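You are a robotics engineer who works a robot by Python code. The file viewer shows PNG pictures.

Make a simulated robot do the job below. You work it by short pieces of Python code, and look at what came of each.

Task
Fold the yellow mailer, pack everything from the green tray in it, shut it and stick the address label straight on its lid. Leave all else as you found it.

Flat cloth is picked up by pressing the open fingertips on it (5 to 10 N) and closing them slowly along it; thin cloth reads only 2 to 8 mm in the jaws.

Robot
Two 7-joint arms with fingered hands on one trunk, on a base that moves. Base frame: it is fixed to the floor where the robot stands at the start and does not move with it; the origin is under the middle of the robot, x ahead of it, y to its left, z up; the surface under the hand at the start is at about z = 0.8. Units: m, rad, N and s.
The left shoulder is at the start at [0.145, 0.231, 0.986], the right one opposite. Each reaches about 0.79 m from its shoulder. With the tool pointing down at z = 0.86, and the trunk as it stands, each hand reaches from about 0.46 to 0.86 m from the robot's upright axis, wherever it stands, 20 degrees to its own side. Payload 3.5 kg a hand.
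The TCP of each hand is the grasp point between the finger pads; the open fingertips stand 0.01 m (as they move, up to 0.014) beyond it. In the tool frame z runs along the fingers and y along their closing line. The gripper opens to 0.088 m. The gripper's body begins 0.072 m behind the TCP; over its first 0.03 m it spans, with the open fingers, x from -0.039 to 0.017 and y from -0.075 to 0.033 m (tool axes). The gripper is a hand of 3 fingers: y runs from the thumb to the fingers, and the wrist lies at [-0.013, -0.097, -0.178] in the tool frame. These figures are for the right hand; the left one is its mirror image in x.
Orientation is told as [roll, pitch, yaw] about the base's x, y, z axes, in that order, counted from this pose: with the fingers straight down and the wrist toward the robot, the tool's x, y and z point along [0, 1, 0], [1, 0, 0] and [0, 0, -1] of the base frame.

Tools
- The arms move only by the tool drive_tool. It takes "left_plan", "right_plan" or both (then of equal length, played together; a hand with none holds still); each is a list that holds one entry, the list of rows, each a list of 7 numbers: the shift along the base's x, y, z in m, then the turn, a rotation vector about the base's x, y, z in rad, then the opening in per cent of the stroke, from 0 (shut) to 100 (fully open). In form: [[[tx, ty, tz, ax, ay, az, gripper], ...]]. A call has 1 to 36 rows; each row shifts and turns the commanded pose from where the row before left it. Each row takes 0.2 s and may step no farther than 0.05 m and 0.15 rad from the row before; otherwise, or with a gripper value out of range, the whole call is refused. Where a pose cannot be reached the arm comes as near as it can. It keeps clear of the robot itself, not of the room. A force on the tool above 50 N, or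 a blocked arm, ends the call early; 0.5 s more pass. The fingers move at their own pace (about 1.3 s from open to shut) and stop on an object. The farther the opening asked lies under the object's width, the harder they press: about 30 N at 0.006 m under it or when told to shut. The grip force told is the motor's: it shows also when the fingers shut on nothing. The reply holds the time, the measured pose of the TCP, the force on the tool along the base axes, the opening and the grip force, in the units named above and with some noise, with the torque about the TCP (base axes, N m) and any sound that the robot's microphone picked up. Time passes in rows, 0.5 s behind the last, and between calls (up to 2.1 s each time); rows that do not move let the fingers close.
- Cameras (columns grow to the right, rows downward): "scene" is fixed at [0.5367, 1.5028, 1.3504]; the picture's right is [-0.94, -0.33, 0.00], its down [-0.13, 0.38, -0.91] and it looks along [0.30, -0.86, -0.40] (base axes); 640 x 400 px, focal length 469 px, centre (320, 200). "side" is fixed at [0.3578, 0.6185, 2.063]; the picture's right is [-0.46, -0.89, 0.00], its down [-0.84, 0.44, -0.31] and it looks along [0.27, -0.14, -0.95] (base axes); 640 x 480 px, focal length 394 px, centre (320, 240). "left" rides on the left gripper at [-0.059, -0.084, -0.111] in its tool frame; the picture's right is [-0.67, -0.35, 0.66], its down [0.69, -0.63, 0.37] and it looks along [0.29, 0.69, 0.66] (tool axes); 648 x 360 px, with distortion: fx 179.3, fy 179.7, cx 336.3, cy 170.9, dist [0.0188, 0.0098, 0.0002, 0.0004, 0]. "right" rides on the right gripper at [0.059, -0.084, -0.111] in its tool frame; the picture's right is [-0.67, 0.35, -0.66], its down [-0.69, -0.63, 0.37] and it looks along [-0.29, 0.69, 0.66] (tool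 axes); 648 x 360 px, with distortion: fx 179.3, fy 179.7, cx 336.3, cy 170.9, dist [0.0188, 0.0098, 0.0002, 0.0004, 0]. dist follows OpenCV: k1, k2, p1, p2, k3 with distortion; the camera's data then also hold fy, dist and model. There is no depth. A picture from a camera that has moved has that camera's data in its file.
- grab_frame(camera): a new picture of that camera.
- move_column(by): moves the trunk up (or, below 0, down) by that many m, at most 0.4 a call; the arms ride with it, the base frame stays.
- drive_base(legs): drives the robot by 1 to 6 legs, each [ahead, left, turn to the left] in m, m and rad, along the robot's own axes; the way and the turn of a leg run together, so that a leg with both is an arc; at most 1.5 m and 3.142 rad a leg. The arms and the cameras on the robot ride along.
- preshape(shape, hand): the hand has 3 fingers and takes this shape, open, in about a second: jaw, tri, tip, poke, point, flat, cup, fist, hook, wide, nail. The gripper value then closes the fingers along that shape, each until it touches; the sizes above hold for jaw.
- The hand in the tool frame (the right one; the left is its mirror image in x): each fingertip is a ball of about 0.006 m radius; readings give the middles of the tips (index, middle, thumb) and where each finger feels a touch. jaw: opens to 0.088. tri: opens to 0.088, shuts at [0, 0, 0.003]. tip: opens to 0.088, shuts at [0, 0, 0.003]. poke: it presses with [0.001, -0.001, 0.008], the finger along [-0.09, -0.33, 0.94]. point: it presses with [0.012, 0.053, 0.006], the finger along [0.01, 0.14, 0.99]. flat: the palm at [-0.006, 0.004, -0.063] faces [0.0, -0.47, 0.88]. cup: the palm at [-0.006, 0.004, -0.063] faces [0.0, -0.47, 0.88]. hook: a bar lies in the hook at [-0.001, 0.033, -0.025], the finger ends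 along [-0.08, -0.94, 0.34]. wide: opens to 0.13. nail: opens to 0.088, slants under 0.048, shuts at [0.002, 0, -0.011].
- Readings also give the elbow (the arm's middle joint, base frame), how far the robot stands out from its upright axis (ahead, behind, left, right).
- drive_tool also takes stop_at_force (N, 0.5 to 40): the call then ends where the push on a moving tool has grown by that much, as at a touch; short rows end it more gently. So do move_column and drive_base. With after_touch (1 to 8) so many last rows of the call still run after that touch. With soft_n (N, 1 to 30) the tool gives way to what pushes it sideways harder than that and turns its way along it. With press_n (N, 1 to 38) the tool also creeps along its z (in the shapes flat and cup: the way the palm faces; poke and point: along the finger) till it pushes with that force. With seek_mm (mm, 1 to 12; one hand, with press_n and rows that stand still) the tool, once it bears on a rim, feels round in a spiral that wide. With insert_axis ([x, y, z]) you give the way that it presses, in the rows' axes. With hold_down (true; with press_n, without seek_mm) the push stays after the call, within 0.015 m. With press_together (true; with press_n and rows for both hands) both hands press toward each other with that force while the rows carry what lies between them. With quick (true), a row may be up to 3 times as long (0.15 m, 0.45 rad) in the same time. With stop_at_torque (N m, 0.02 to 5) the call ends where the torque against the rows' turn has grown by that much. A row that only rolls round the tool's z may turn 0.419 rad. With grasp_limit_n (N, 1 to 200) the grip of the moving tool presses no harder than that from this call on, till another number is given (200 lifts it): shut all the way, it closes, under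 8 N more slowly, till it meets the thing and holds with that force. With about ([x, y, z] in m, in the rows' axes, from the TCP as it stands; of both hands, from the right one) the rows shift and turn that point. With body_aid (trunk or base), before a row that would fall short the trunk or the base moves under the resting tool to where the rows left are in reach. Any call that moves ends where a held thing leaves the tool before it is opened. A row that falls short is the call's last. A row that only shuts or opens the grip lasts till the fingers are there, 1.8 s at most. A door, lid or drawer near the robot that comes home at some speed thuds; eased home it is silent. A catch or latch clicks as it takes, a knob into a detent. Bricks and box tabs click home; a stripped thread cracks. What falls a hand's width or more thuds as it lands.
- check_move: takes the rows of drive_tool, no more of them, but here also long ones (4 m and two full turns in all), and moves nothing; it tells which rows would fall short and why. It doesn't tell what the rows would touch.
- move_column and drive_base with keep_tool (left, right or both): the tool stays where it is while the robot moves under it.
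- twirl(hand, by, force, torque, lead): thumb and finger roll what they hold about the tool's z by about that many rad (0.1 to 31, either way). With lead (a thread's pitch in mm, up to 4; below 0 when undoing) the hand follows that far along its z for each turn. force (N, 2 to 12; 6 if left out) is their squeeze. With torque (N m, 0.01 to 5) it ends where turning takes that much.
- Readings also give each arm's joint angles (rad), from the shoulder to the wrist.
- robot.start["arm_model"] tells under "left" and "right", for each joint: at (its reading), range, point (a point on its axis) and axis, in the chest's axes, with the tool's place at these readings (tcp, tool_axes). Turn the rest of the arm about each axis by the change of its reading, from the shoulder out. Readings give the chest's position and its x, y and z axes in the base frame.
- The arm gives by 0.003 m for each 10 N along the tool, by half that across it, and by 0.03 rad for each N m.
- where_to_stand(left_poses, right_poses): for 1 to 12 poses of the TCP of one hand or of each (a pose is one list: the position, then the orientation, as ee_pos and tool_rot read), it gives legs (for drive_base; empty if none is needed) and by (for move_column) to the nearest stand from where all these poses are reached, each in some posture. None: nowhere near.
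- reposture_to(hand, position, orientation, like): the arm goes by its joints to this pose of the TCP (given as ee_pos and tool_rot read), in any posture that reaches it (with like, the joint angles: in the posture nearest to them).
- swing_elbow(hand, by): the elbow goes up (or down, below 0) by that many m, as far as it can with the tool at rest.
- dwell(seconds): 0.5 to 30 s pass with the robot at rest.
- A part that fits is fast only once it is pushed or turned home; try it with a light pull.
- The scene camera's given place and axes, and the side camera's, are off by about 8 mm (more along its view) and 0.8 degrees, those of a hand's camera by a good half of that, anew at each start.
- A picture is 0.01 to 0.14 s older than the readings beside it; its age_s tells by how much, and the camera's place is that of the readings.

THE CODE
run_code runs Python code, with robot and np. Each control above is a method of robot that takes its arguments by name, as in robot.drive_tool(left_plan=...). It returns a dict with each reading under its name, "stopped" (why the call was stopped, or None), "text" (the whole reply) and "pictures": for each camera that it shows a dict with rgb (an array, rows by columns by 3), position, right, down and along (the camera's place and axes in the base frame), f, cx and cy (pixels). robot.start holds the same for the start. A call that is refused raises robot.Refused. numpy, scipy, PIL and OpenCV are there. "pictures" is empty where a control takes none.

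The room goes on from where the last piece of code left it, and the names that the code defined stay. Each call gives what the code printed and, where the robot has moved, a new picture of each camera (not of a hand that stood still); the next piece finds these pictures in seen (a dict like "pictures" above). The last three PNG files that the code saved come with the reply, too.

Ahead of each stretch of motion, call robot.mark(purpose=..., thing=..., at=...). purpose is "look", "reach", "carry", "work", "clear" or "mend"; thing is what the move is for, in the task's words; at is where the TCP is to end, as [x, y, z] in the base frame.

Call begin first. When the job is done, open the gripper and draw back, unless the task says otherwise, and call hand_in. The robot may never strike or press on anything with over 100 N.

Request:
begin()

```text
The code runs in /workdir/runs/start0.
time_s: 0.0
left_ee_pos: [0.4344, 0.2687, 1.0953]
left_tool_rot: [0.0, 0.002, 0.001]
left_contact_force: [0.3, -1.1, -1.0]
left_wrist_torque: [0.01, 0.04, 0.01]
left_gripper_width: 0.088
left_finger_force: 0.1
left_shape: jaw
left_fingertips: [[-0.0048, 0.0486, 0.0027], [0.0095, 0.0503, 0.0029], [0.0005, -0.0502, 0.001]]
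left_joint angles: [2.138, 1.669, -0.7, 2.072, 2.704, -2.379, 1.881]
left_elbow: [0.2499, 0.4918, 1.0953]
right_ee_pos: [0.5143, -0.1276, 1.0742]
right_tool_rot: [-0.001, 0.003, -0.001]
right_contact_force: [-1.3, 0.5, 0.0]
right_wrist_torque: [0.0, 0.02, 0.0]
right_gripper_width: 0.0876
right_finger_force: 0.0
right_shape: jaw
right_fingertips: [[0.0054, 0.0493, 0.0012], [-0.0092, 0.0494, 0.0028], [-0.0003, -0.0501, 0.0011]]
right_joint angles: [2.33, 1.199, -1.049, 1.911, 2.382, -2.229, 2.032]
right_elbow: [0.3517, -0.397, 1.1367]
trunk travel left (down, up): [-0.075, 0.38]
robot x, y, heading: [0.0034, -0.0008, -0.003]
stands out: [0.576, 0.244, 0.561, 0.462]
chest position: [0.0852, 0.0021, 0.9779]
chest axes: [[0.9282, -0.0002, -0.3721], [0.0, 1.0, -0.0005], [0.3721, 0.0005, 0.9282]]
at 0 s; pictures: scene, right, left, side
```

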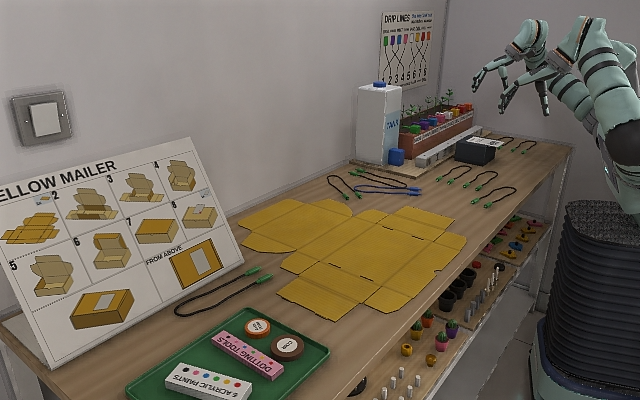

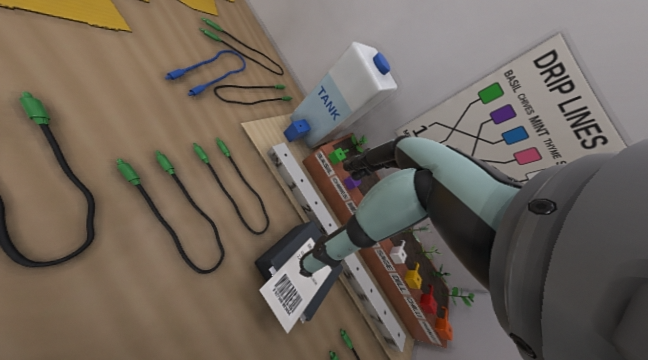

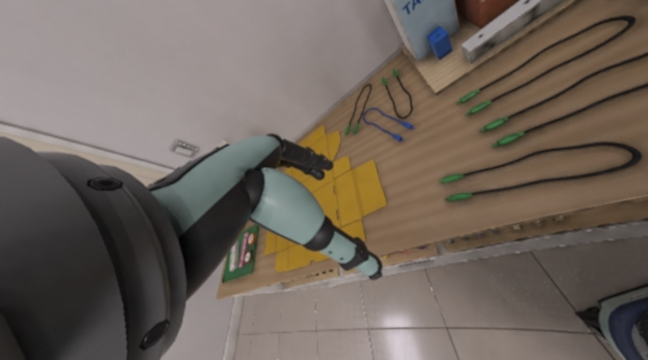

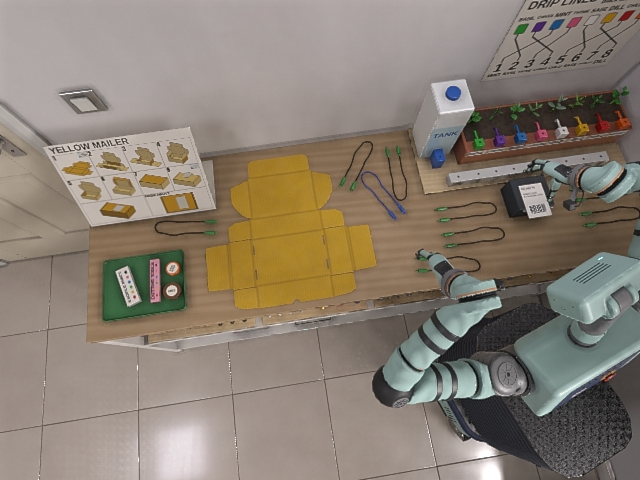

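```python
from PIL import Image
import cv2, json
s=robot.start
print({k:(v if k not in('pictures','text') else None) for k,v in s.items()})
P=s['pictures']
for k,p in P.items():
    print(k,{a:(b if a!='rgb' else b.shape) for a,b in p.items()})
def crop(p,box,sc,name):
    im=Image.fromarray(p['rgb'] if isinstance(p,dict) else p).crop(box)
    im=im.resize((int(im.width*sc),int(im.height*sc)),Image.LANCZOS); im.save(name); return im
crop(P['scene'],(0,130,260,370),5,'a.png')
crop(P['side'],(190,140,390,320),6,'b.png')
crop(P['scene'],(220,180,480,340),5,'c.png')
```

```text
{'stopped': None, 'text': None, 'time_s': 0.0, 'left_ee_pos': [0.4344, 0.2687, 1.0953], 'left_tool_rot': [0.0, 0.002, 0.001], 'left_contact_force': [0.3, -1.1, -1.0], 'left_wrist_torque': [0.01, 0.04, 0.01], 'left_gripper_width': 0.088, 'left_finger_force': 0.1, 'left_shape': 'jaw', 'left_fingertips': [[-0.0048, 0.0486, 0.0027], [0.0095, 0.0503, 0.0029], [0.0005, -0.0502, 0.001]], 'left_joint angles': [2.138, 1.669, -0.7, 2.072, 2.704, -2.379, 1.881], 'left_elbow': [0.2499, 0.4918, 1.0953], 'right_ee_pos': [0.5143, -0.1276, 1.0742], 'right_tool_rot': [-0.001, 0.003, -0.001], 'right_contact_force': [-1.3, 0.5, 0.0], 'right_wrist_torque': [0.0, 0.02, 0.0], 'right_gripper_width': 0.0876, 'right_finger_force': 0.0, 'right_shape': 'jaw', 'right_fingertips': [[0.0054, 0.0493, 0.0012], [-0.0092, 0.0494, 0.0028], [-0.0003, -0.0501, 0.0011]], 'right_joint angles': [2.33, 1.199, -1.049, 1.911, 2.382, -2.229, 2.032], 'right_elbow': [0.3517, -0.397, 1.1367], 'trunk travel left (down, up)': [-0.075, 0.38], 'robot x, y, heading': [0.0034, -0.0008, -0.003], 'stands out': [0.576, 0.244, 0.561, 0.462], 'chest position': [0.0852, 0.0021, 0.9779], 'chest axes': [[0.9282, -0.0002, -0.3721], [0.0, 1.0, -0.0005], [0.3721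, 0.0005, 0.9282]], 'pictures': None, 'arm_model': {'left': {'at': [2.13803, 1.66784, -0.69988, 2.07153, 2.70386, -2.37906, 1.88146], 'range': [[-1.15192, 2.96706], [-0.40143, 2.56563], [-2.56563, 2.56563], [0.03491, 2.51327], [-2.86234, 2.86234], [-2.86234, 2.86234], [-3.00197, 3.00197]], 'point': [[0.0354, 0.1725, 0.0001], [0.052, 0.2308, 0.0294], [0.0672, 0.3125, 0.065], [0.106, 0.4909, 0.1742], [0.1139, 0.4351, 0.2517], [0.1182, 0.2799, 0.3688], [0.1654, 0.28, 0.3405]], 'axis': [[0.0015, -0.9552, -0.296], [-0.5407, -0.2498, 0.8033], [-0.1681, -0.9036, -0.3941], [0.9788, -0.1054, -0.1758], [-0.0222, 0.7981, -0.6021], [-0.8535, 0.2641, -0.4492], [-0.8573, -0.0014, 0.5147]], 'slides': [False, False, False, False, False, False, False], 'tcp': [0.2747, 0.2675, 0.2402], 'tool_axes': [[-0.0012, 1.0, 0.0007], [0.9271, 0.0008, 0.3749], [0.3749, 0.0011, -0.9271]]}, 'right': {'at': [2.33054, 1.19956, -1.04807, 1.91201, 2.38255, -2.22844, 2.03121], 'range': [[-1.15192, 2.96706], [-0.40143, 2.56563], [-2.56563, 2.56563], [0.03491, 2.51327], [-2.86234, 2.86234], [-2.86234, 2.86234], [-3.00197, 3.00197]], 'point': [[0.0354, -0.1735, -0.0001], [0.0497, -0.231, 0.0321], [0.0902, -0.2872, 0.0901], [0.1889, -0.3963, 0.2438], [0.2013, -0.3214, 0.3024], [0.1987, -0.1418, 0.3768], [0.2459, -0.1418, 0.3485]], 'axis': [[-0.0011, -0.9555, 0.295], [0.6918, -0.2138, -0.6897], [0.4482, -0.6218, 0.6423], [-0.8821, -0.1909, 0.4307], [-0.0131, 0.9238, 0.3826], [0.8282, 0.3843, 0.4079], [0.8574, 0.0, -0.5147]], 'slides': [False, False, False, False, False, False, False], 'tcp': [0.3552, -0.1291, 0.2483], 'tool_axes': [[0.0003, 1.0, 0.0006], [0.927, -0.0005, 0.375], [0.375, 0.0004, -0.927]]}}}
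scene {'position': array([0.5367, 1.5028, 1.3504]), 'right': array([-0.944, -0.33 ,  0.   ]), 'down': array([-0.1333,  0.3813, -0.9148]), 'along': array([ 0.3019, -0.8635, -0.4039]), 'f': 469.2, 'cx': 320.0, 'cy': 200.0, 'age_s': 0.092, 'rgb': (400, 640, 3)}
right {'position': array([ 0.4292, -0.0694,  1.1845]), 'right': array([ 0.3478, -0.6701,  0.6557]), 'down': array([-0.6315, -0.6844, -0.3644]), 'along': array([ 0.693 , -0.2873, -0.6612]), 'f': 179.3, 'cx': 336.3, 'cy': 170.9, 'fy': 179.7, 'dist': array([0.0188, 0.0098, 0.0002, 0.0004, 0.    ]), 'model': 'radial', 'age_s': 0.084, 'rgb': (360, 648, 3)}
left {'position': array([0.3501, 0.2108, 1.2071]), 'right': array([-0.3497, -0.6699, -0.6551]), 'down': array([-0.6305,  0.6854, -0.3644]), 'along': array([ 0.6931,  0.2856, -0.6619]), 'f': 179.3, 'cx': 336.3, 'cy': 170.9, 'fy': 179.7, 'dist': array([0.0188, 0.0098, 0.0002, 0.0004, 0.    ]), 'model': 'radial', 'age_s': 0.08, 'rgb': (360, 648, 3)}
side {'position': array([0.3578, 0.6185, 2.063 ]), 'right': array([-0.4621, -0.8868,  0.    ]), 'down': array([-0.8435,  0.4396, -0.3086]), 'along': array([ 0.2737, -0.1426, -0.9512]), 'f': 394.2, 'cx': 320.0, 'cy': 240.0, 'age_s': 0.076, 'rgb': (480, 640, 3)}
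at 0 s; pictures: a.png, b.png, c.png
```

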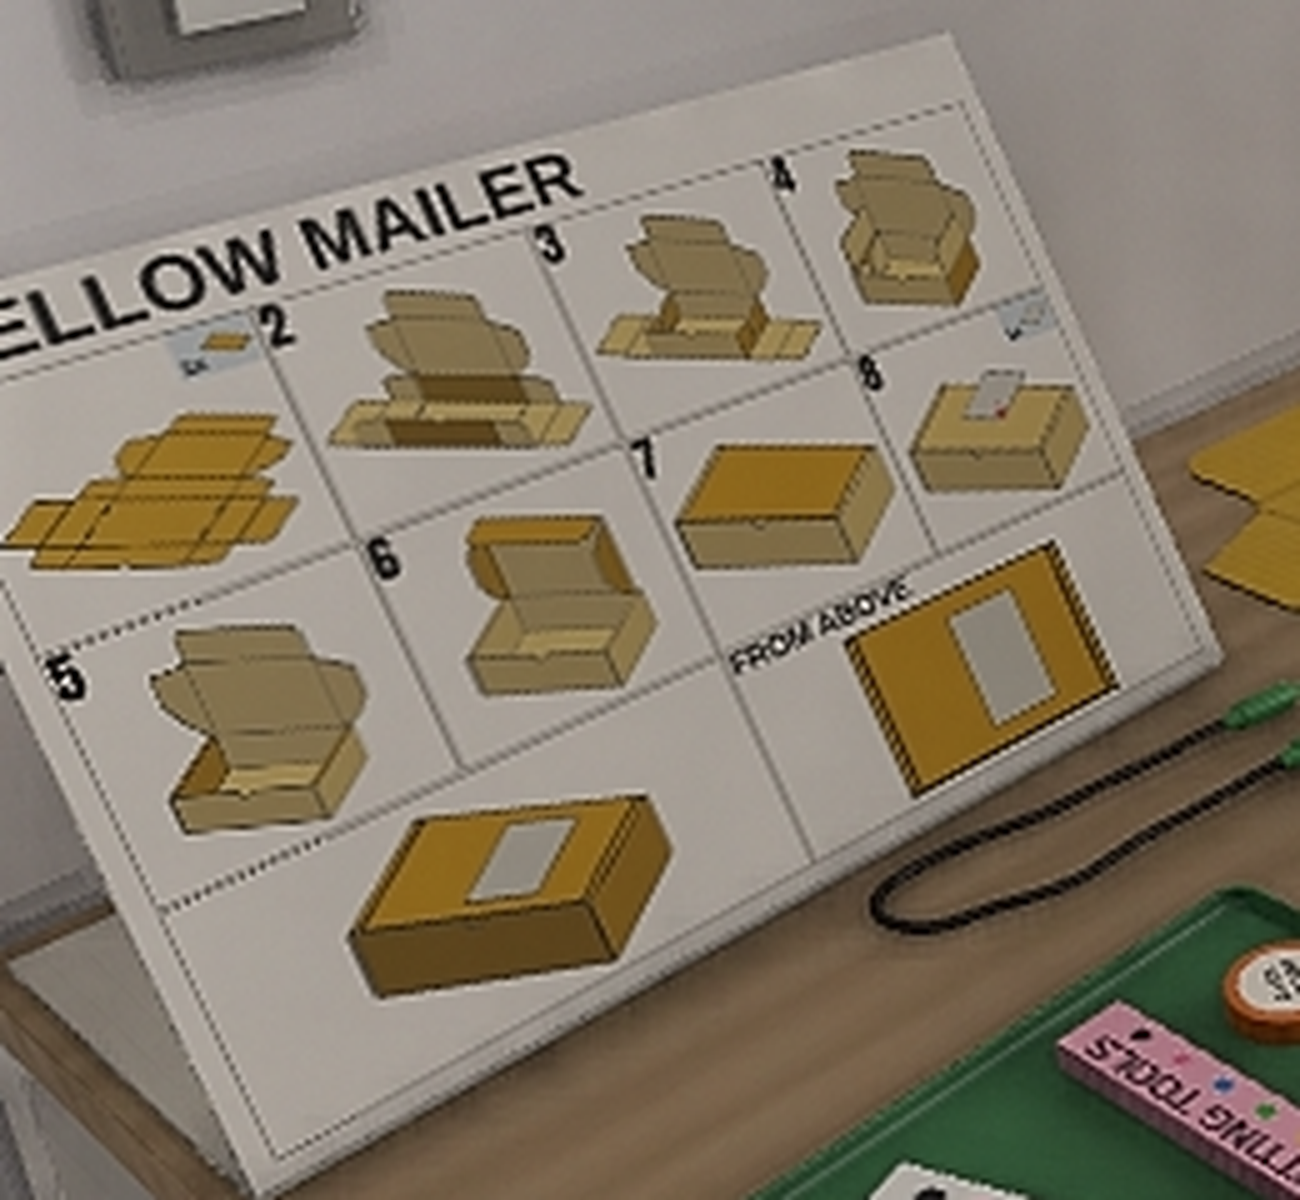

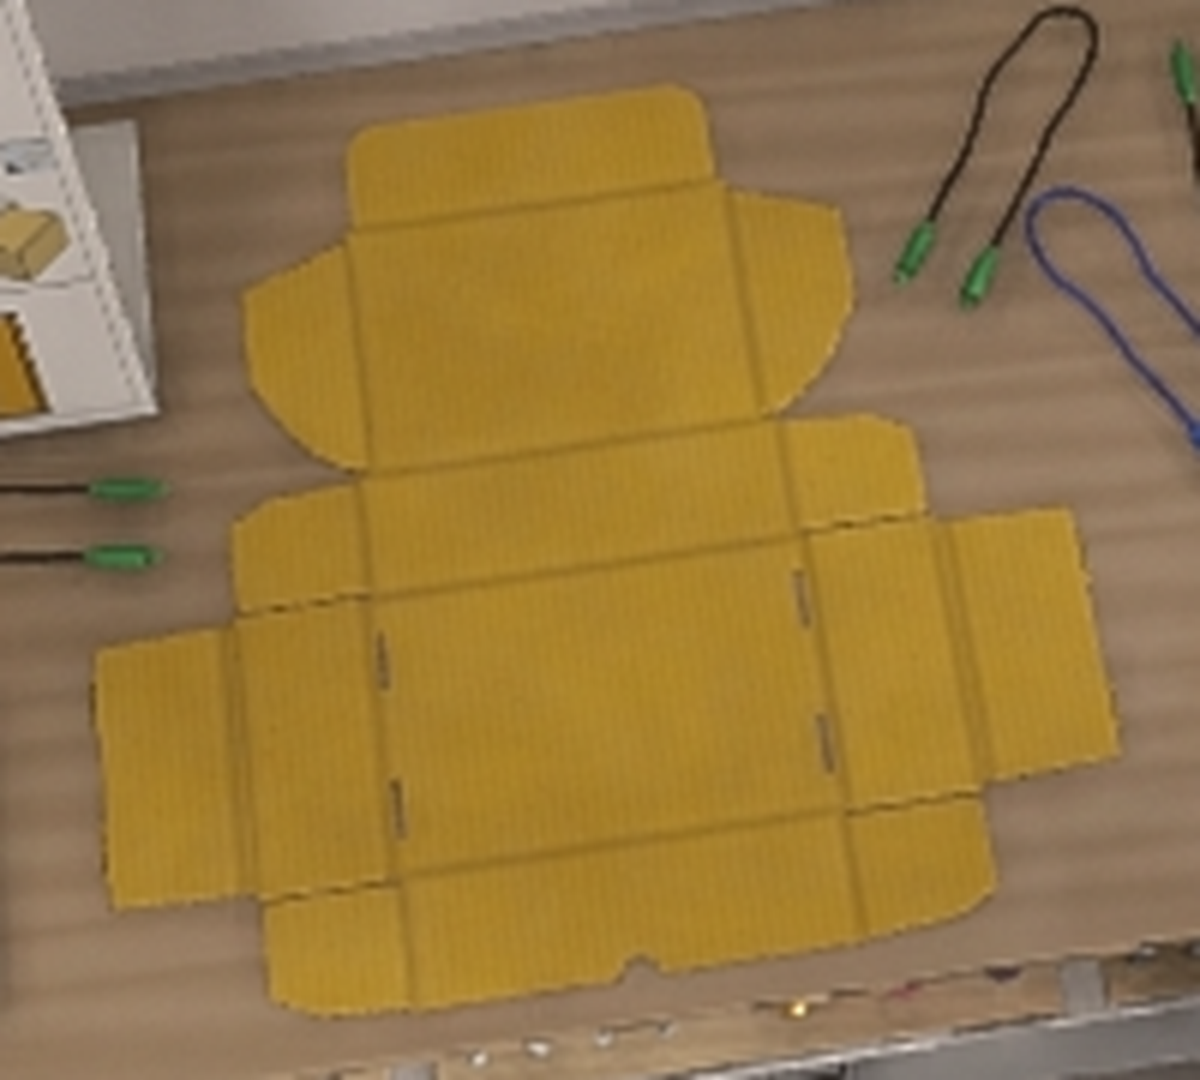

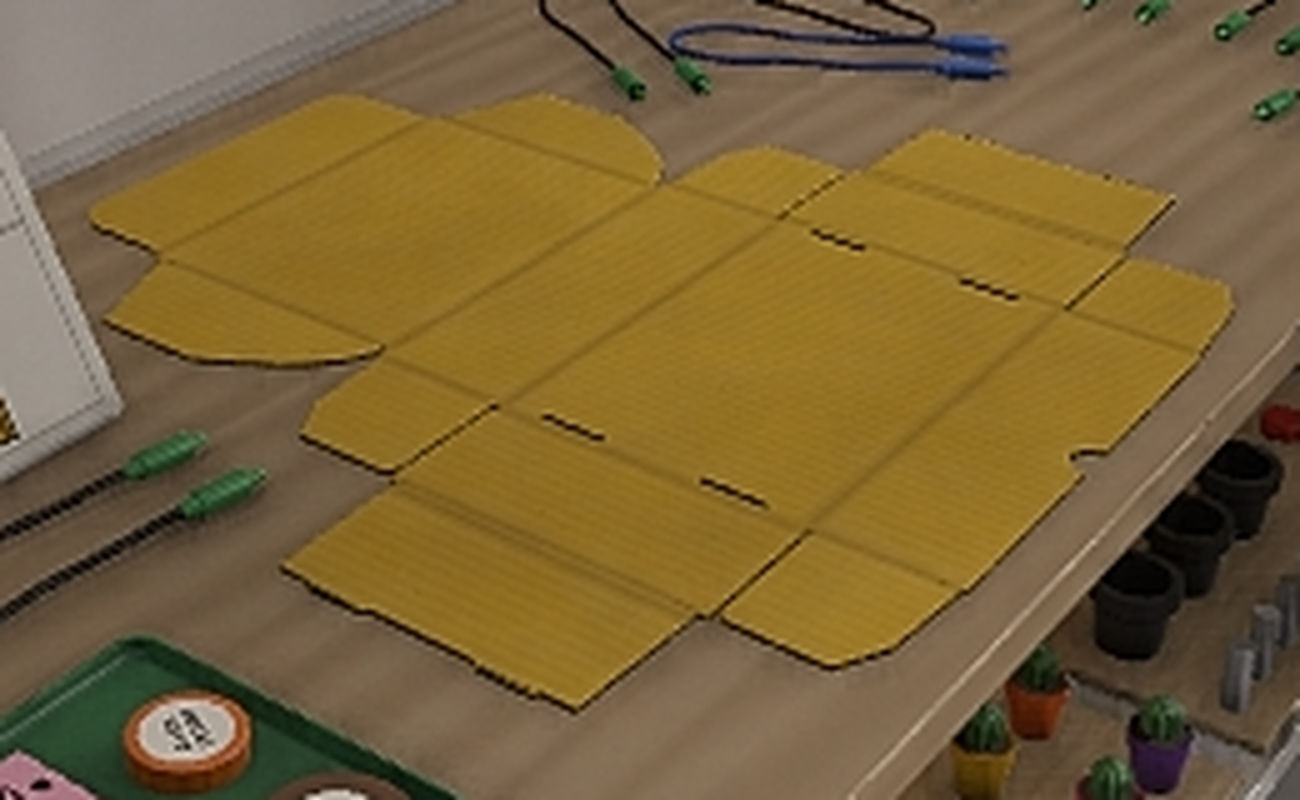

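```python
def avg(cam,n=8):
    L=[]
    for i in range(n):
        r=robot.grab_frame(camera=cam); p=r['pictures'][cam]; L.append(p['rgb'].astype(np.float32))
    q=dict(p); q['rgb']=np.clip(np.mean(L,0),0,255).astype(np.uint8); return q
SC=avg('scene'); SD=avg('side')
def proj(p,X):
    X=np.asarray(X,float); d=X-p['position']
    x=d@p['right']; y=d@p['down']; z=d@p['along']
    x=x/z;y=y/z
    if 'dist' in p:
        k1,k2,p1,p2,k3=p['dist']; r2=x*x+y*y; rad=1+k1*r2+k2*r2*r2+k3*r2**3
        x,y=x*rad+2*p1*x*y+p2*(r2+2*x*x), y*rad+p1*(r2+2*y*y)+2*p2*x*y
    return np.stack([p['cx']+p['f']*x,p['cy']+p.get('fy',p['f'])*y],-1)
def ray(p,uv):
    uv=np.asarray(uv,float)
    if 'dist' in p:
        K=np.array([[p['f'],0,p['cx']],[0,p['fy'],p['cy']],[0,0,1.]])
        n=cv2.undistortPointsIter(uv.reshape(-1,1,2),K,np.array(p['dist']),None,None,(3,100,1e-9)).reshape(uv.shape)
        x,y=n[...,0],n[...,1]
    else:
        x=(uv[...,0]-p['cx'])/p['f']; y=(uv[...,1]-p['cy'])/p['f']
    d=x[...,None]*p['right']+y[...,None]*p['down']+p['along']
    return d/np.linalg.norm(d,axis=-1,keepdims=True)
def onz(p,uv,z):
    d=ray(p,uv); t=(z-p['position'][2])/d[...,2]; return p['position']+d*t[...,None]
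def tri(obs):
    A=np.zeros((3,3));b=np.zeros(3)
    for p,uv in obs:
        d=ray(p,uv); M=np.eye(3)-np.outer(d,d); A+=M; b+=M@p['position']
    X=np.linalg.solve(A,b); return X,[float(np.linalg.norm(np.cross(X-p['position'],ray(p,uv)))) for p,uv in obs]
# side crop (190,140) x6 ; scene crop (220,180) x5
sd=lambda u,v:(190+u/6-0.5,140+v/6-0.5)
sc=lambda u,v:(220+u/5-0.5,180+v/5-0.5)
pairs={'FL':(sd(399,880),sc(810,530)),'FR':(sd(846,813),sc(1066,308)),'BL':(sd(368,598),sc(497,405)),'BR':(sd(803,532),sc(783,217)),
'Lfront':(sd(112,910),sc(578,708)),'Lback':(sd(97,650),sc(282,568)),'Rfront':(sd(1120,755),sc(1175,197)),'Rback':(sd(1072,508),sc(932,128)),'notch':(sd(640,955),sc(1072,458))}
for k,(a,b) in pairs.items():
    X,e=tri([(SD,a),(SC,b)]); print(k,X.round(4),np.round(e,4),onz(SD,a,0.8).round(4),onz(SC,b,0.8).round(4))
crop(SD,(0,0,640,480),2.5,'a.png');crop(SC,(0,0,640,400),2.5,'b.png')
```

```text
FL [0.6831 0.6866 0.7932] [0.0037 0.0037] [0.6775 0.6861 0.8   ] [0.6851 0.6952 0.8   ]
FR [0.6052 0.4528 0.7905] [0.0049 0.0049] [0.5985 0.4543 0.8   ] [0.6089 0.4687 0.8   ]
BL [0.8387 0.6351 0.7926] [0.0041 0.0041] [0.8316 0.6345 0.8   ] [0.8393 0.6447 0.8   ]
BR [0.7611 0.3976 0.7888] [0.0039 0.0039] [0.7535 0.3995 0.8   ] [0.7607 0.4176 0.8   ]
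Lfront [0.7388 0.8312 0.7954] [0.0033 0.0033] [0.7341 0.8301 0.8   ] [0.7406 0.8357 0.8   ]
Lback [0.8801 0.7828 0.7925] [0.0032 0.0032] [0.8736 0.7812 0.8   ] [0.8791 0.7912 0.8   ]
Rfront [0.5647 0.302  0.788 ] [0.0051 0.0051] [0.5577 0.3054 0.8   ] [0.5691 0.3255 0.8   ]
Rback [0.7048 0.2531 0.7868] [0.0055 0.0055] [0.6956 0.2571 0.8   ] [0.7064 0.2795 0.8   ]
notch [0.5869 0.5882 0.7894] [0.0041 0.0041] [0.5809 0.5887 0.8   ] [0.59   0.6041 0.8   ]
at 0 s; pictures: a.png, b.png
```

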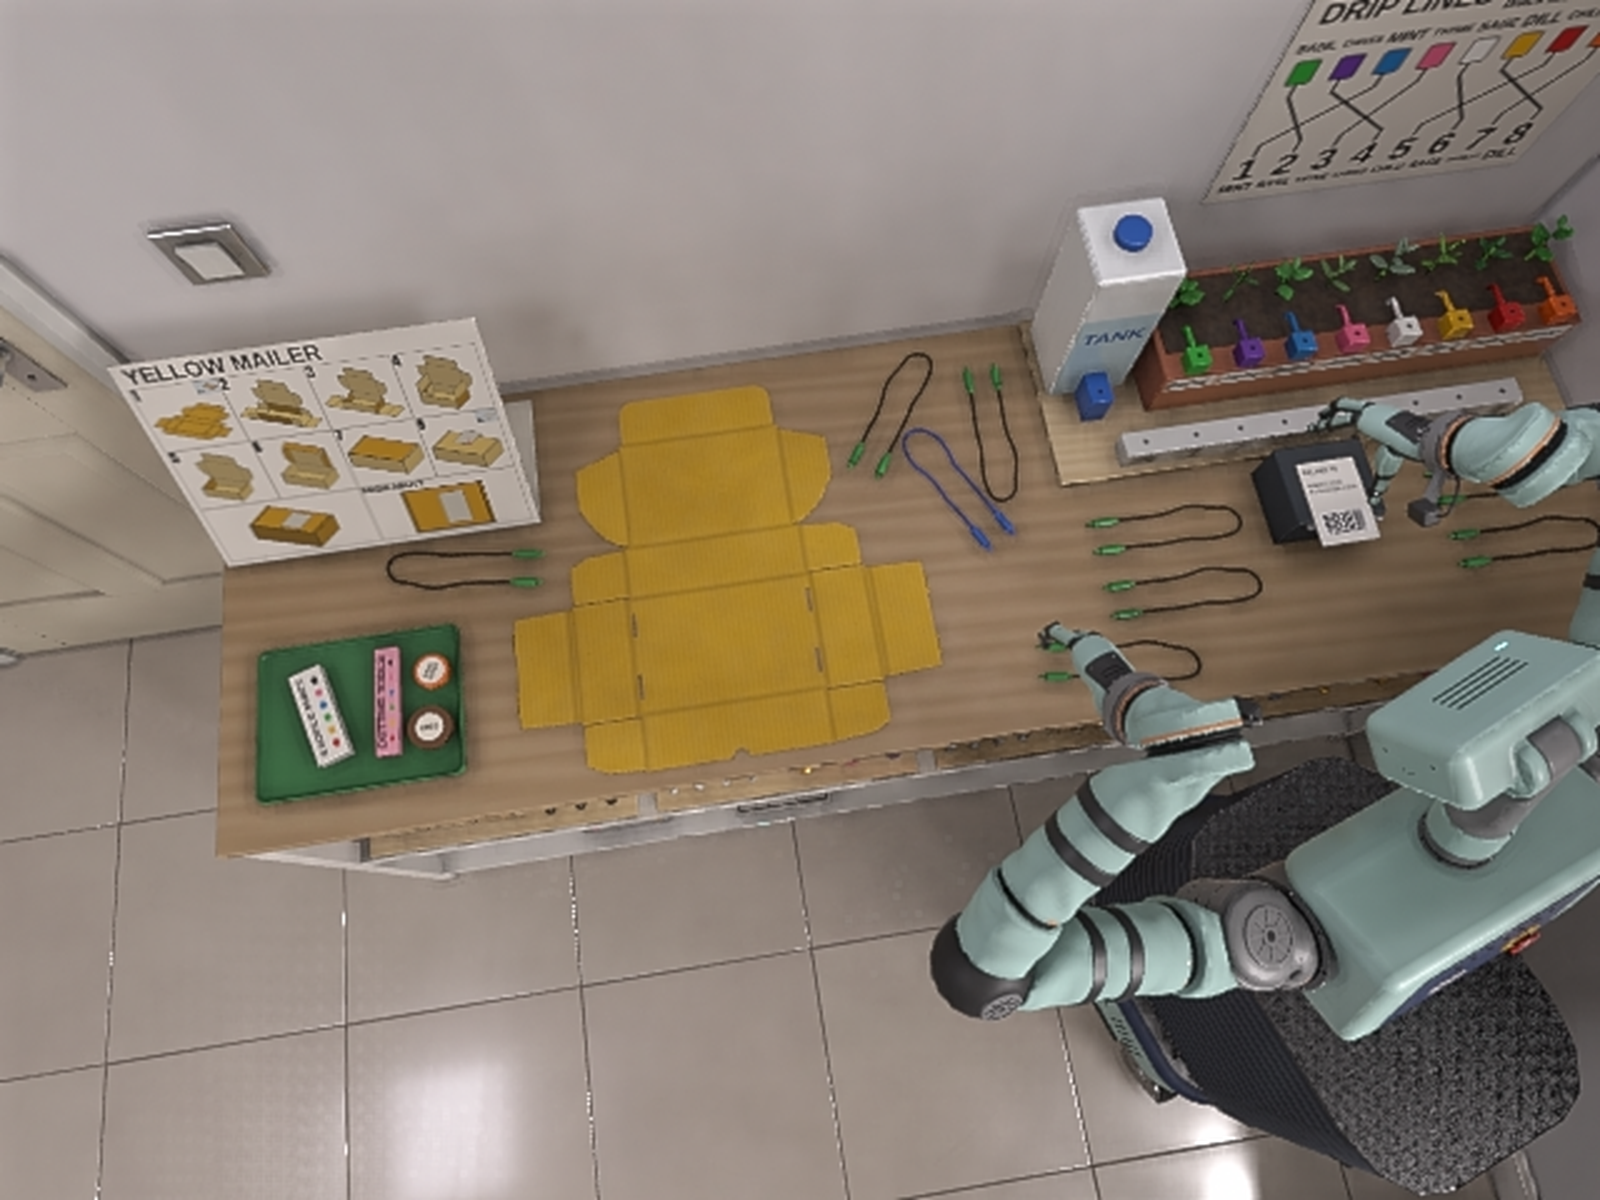

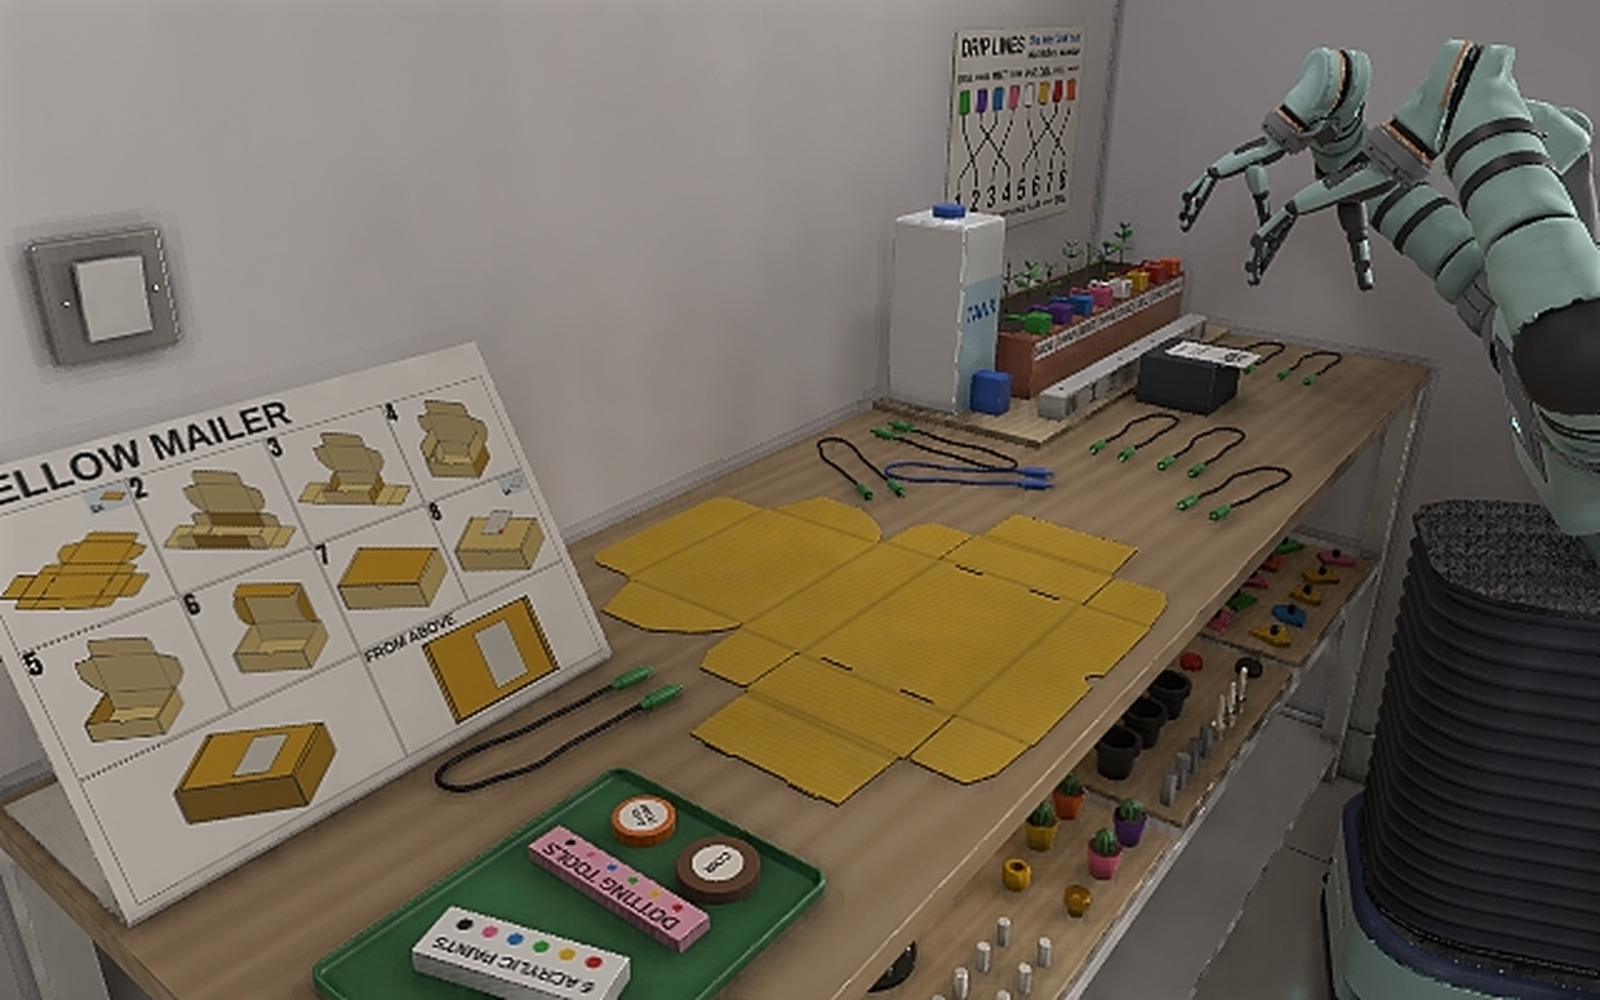

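```python
from scipy.spatial.transform import Rotation as Rot
R0=np.array([[0,1,0],[1,0,0],[0,0,-1.]]).T
def Rtool(rpy): return Rot.from_euler('xyz',rpy).as_matrix()@R0
def tips(r,h):
    R=Rtool(r[h+'_tool_rot']); return np.array(r[h+'_ee_pos'])+np.array(r[h+'_fingertips'])@R.T
LH=avg('left'); RH=avg('right')
from PIL import ImageDraw
def cropm(p,box,sc,pts=None,name=None,grid=True,gamma=1.0,lines=None):
    rgb=p['rgb']
    if gamma!=1: rgb=(255*(rgb/255.)**gamma).astype(np.uint8)
    im=Image.fromarray(rgb).crop(box)
    im=im.resize((int(im.width*sc),int(im.height*sc)),Image.BICUBIC); d=ImageDraw.Draw(im)
    f=lambda uv:((uv[0]+0.5-box[0])*sc,(uv[1]+0.5-box[1])*sc)
    if grid:
        st=10 if sc>=5 else 20
        for u in range((box[0]//st+1)*st,box[2],st):
            x,_=f((u,0)); d.line([(x,0),(x,6)],fill=(255,255,0)); d.text((x+2,6),str(u),fill=(255,255,0))
        for v in range((box[1]//st+1)*st,box[3],st):
            _,y=f((0,v)); d.line([(0,y),(6,y)],fill=(255,255,0)); d.text((8,y-4),str(v),fill=(255,255,0))
    if pts is not None:
        for X in pts:
            x,y=f(proj(p,X)); d.ellipse([x-3,y-3,x+3,y+3],outline=(255,0,0))
    if lines is not None:
        for L in lines:
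            L=np.asarray(L); Q=np.concatenate([np.linspace(L[i],L[i+1],6) for i in range(len(L)-1)])
            if np.min((Q-p['position'])@p['along'])<0.02: continue
            d.line([f(q) for q in proj(p,Q)],fill=(0,255,255))
    if name: im.save(name)
    return im
def hcat(ims,name):
    W=sum(i.width for i in ims);H=max(i.height for i in ims); o=Image.new('RGB',(W,H));x=0
    for i in ims:o.paste(i,(x,0));x+=i.width
    o.save(name)
def vcat(ims,name):
    W=max(i.width for i in ims);H=sum(i.height for i in ims); o=Image.new('RGB',(W,H));y=0
    for i in ims:o.paste(i,(0,y));y+=i.height
    o.save(name)
T=np.vstack([tips(s,'left'),tips(s,'right')])
print(T, proj(SC,T),proj(SD,T),proj(LH,T[:3]),proj(RH,T[3:]))
cropm(SC,(460,50,570,130),12,T,'a.png',gamma=0.7)
hcat([cropm(SD,(405,235,465,295),12,T,gamma=0.7),cropm(SD,(490,150,590,225),9,T,gamma=0.7)],'b.png')
vcat([cropm(LH,(200,100,480,310),4,T[:3],gamma=0.7),cropm(RH,(240,120,440,340),4,T[3:],gamma=0.7)],'c.png')
```

```text
[[ 0.48299928  0.2639486   1.09250281]
 [ 0.48468457  0.27825029  1.09229941]
 [ 0.38419763  0.2691498   1.0944004 ]
 [ 0.56360154 -0.1222505   1.07284671]
 [ 0.56368218 -0.13685218  1.07126101]
 [ 0.46419665 -0.127851    1.07325061]] [[506.23482986 107.07138429]
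 [505.56200237 108.33484162]
 [550.31993233 109.77492453]
 [477.34021201  86.25787156]
 [477.42917667  85.97999966]
 [509.96955953  87.69964965]] [[420.33759314 254.87261921]
 [415.20377114 256.82309682]
 [439.90917423 289.5861706 ]
 [520.63571572 170.83554653]
 [524.57727418 168.92623469]
 [544.25776269 198.85796262]] [[329.44070008 165.39974771]
 [320.09025113 173.95850982]
 [372.18227041 264.73013608]] [[345.11014777 162.9899178 ]
 [353.25634849 173.30052784]
 [302.29896124 263.14214204]]
at 0 s; pictures: a.png, b.png, c.png
```

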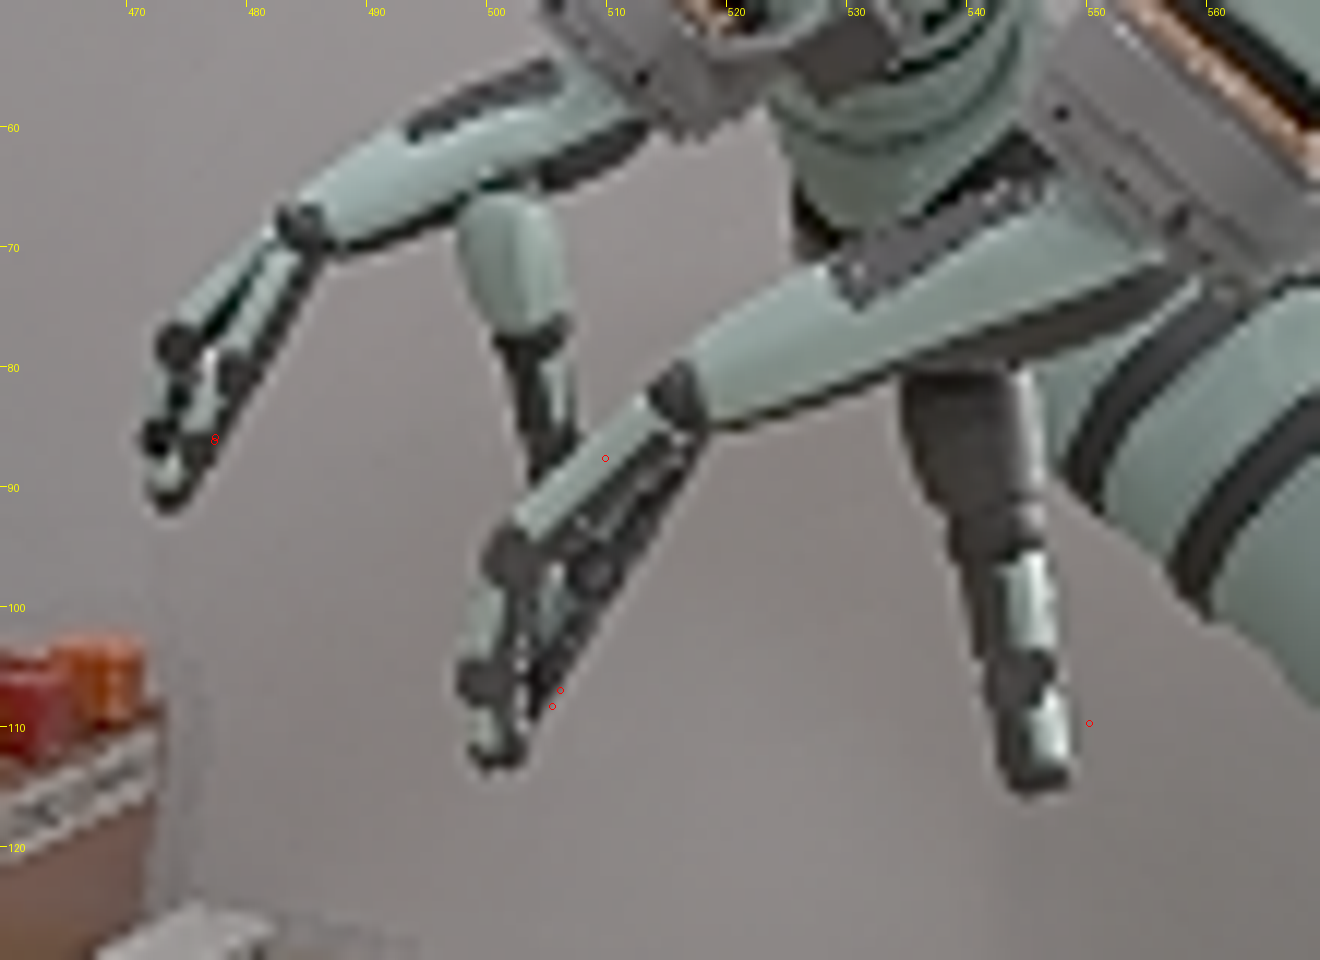

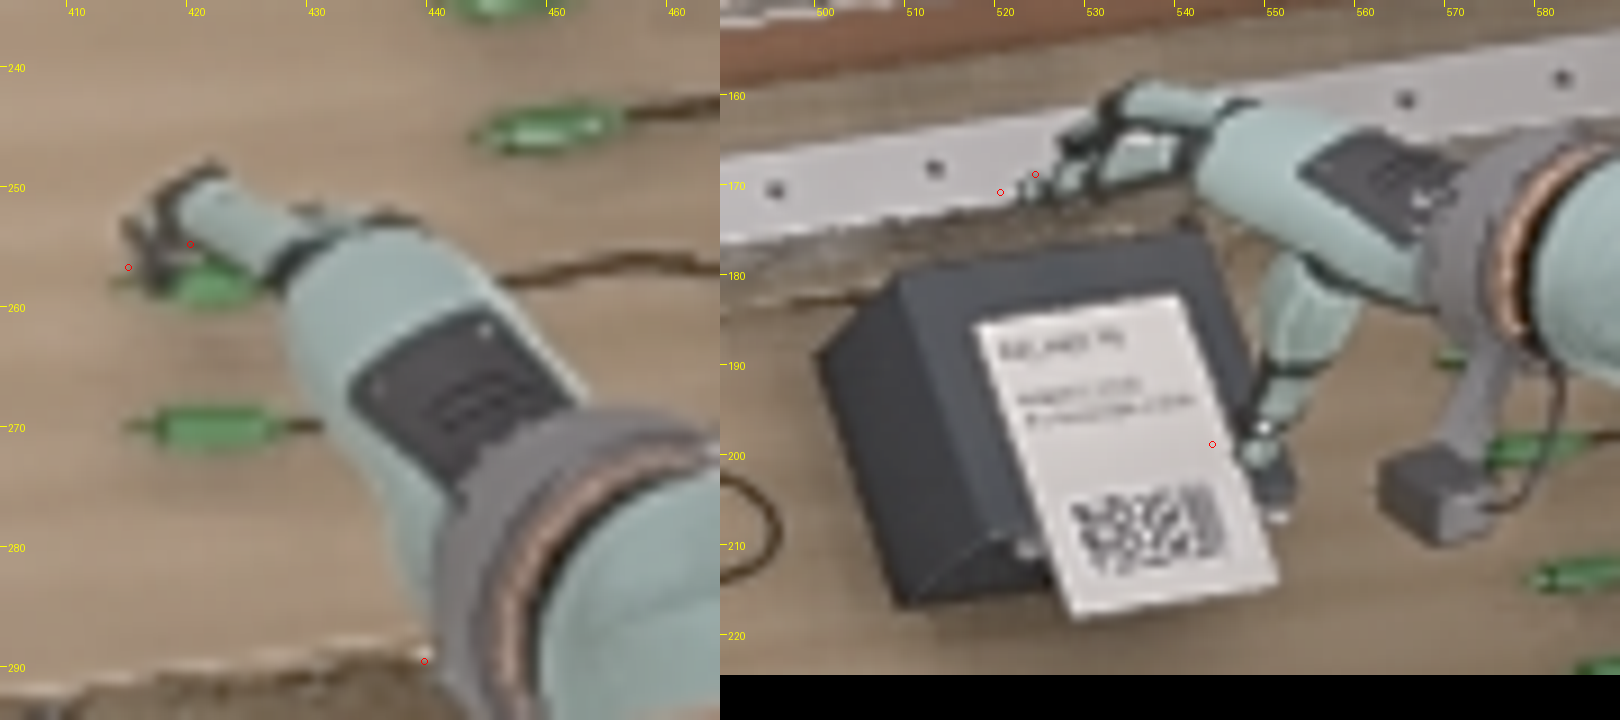

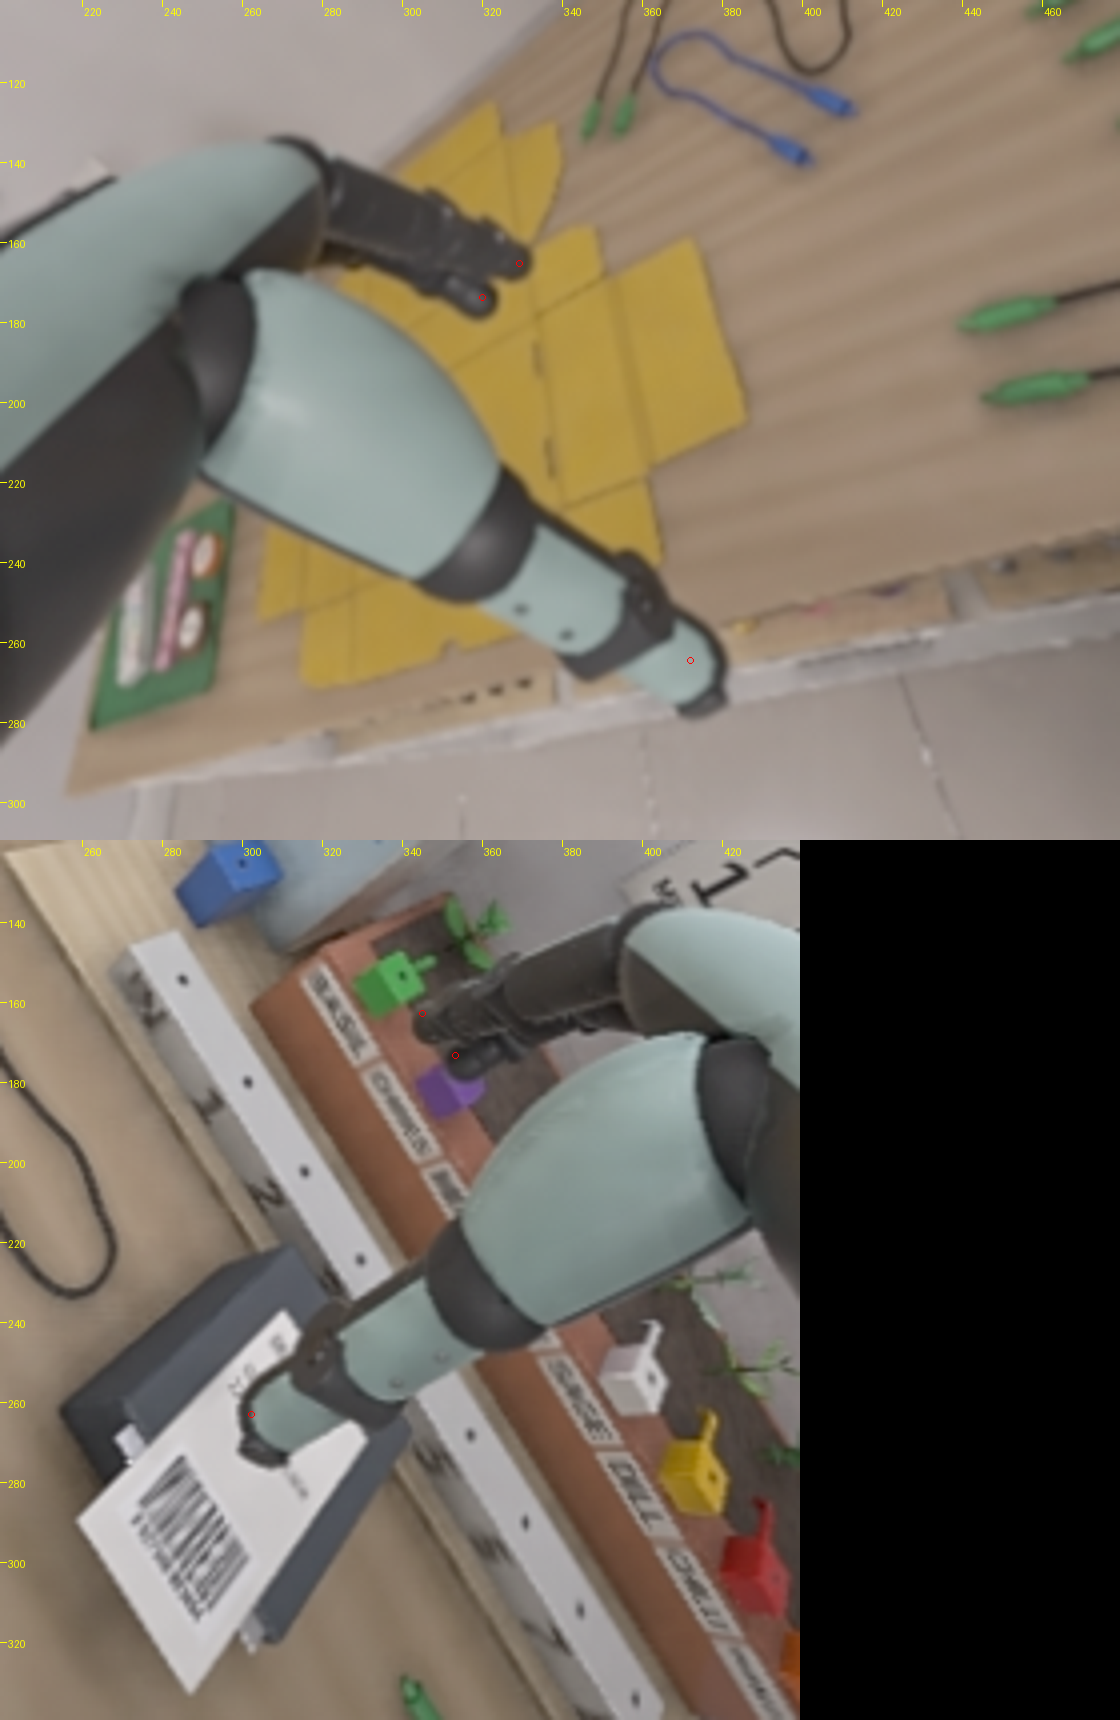

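```python
cropm(SD,(400,120,560,280),9,None,'a.png')
cropm(SC,(330,125,540,215),7,None,'b.png',gamma=0.8)
cropm(RH,(0,0,400,345),3.6,None,'c.png')
```

```text
at 0 s; pictures: a.png, b.png, c.png
```

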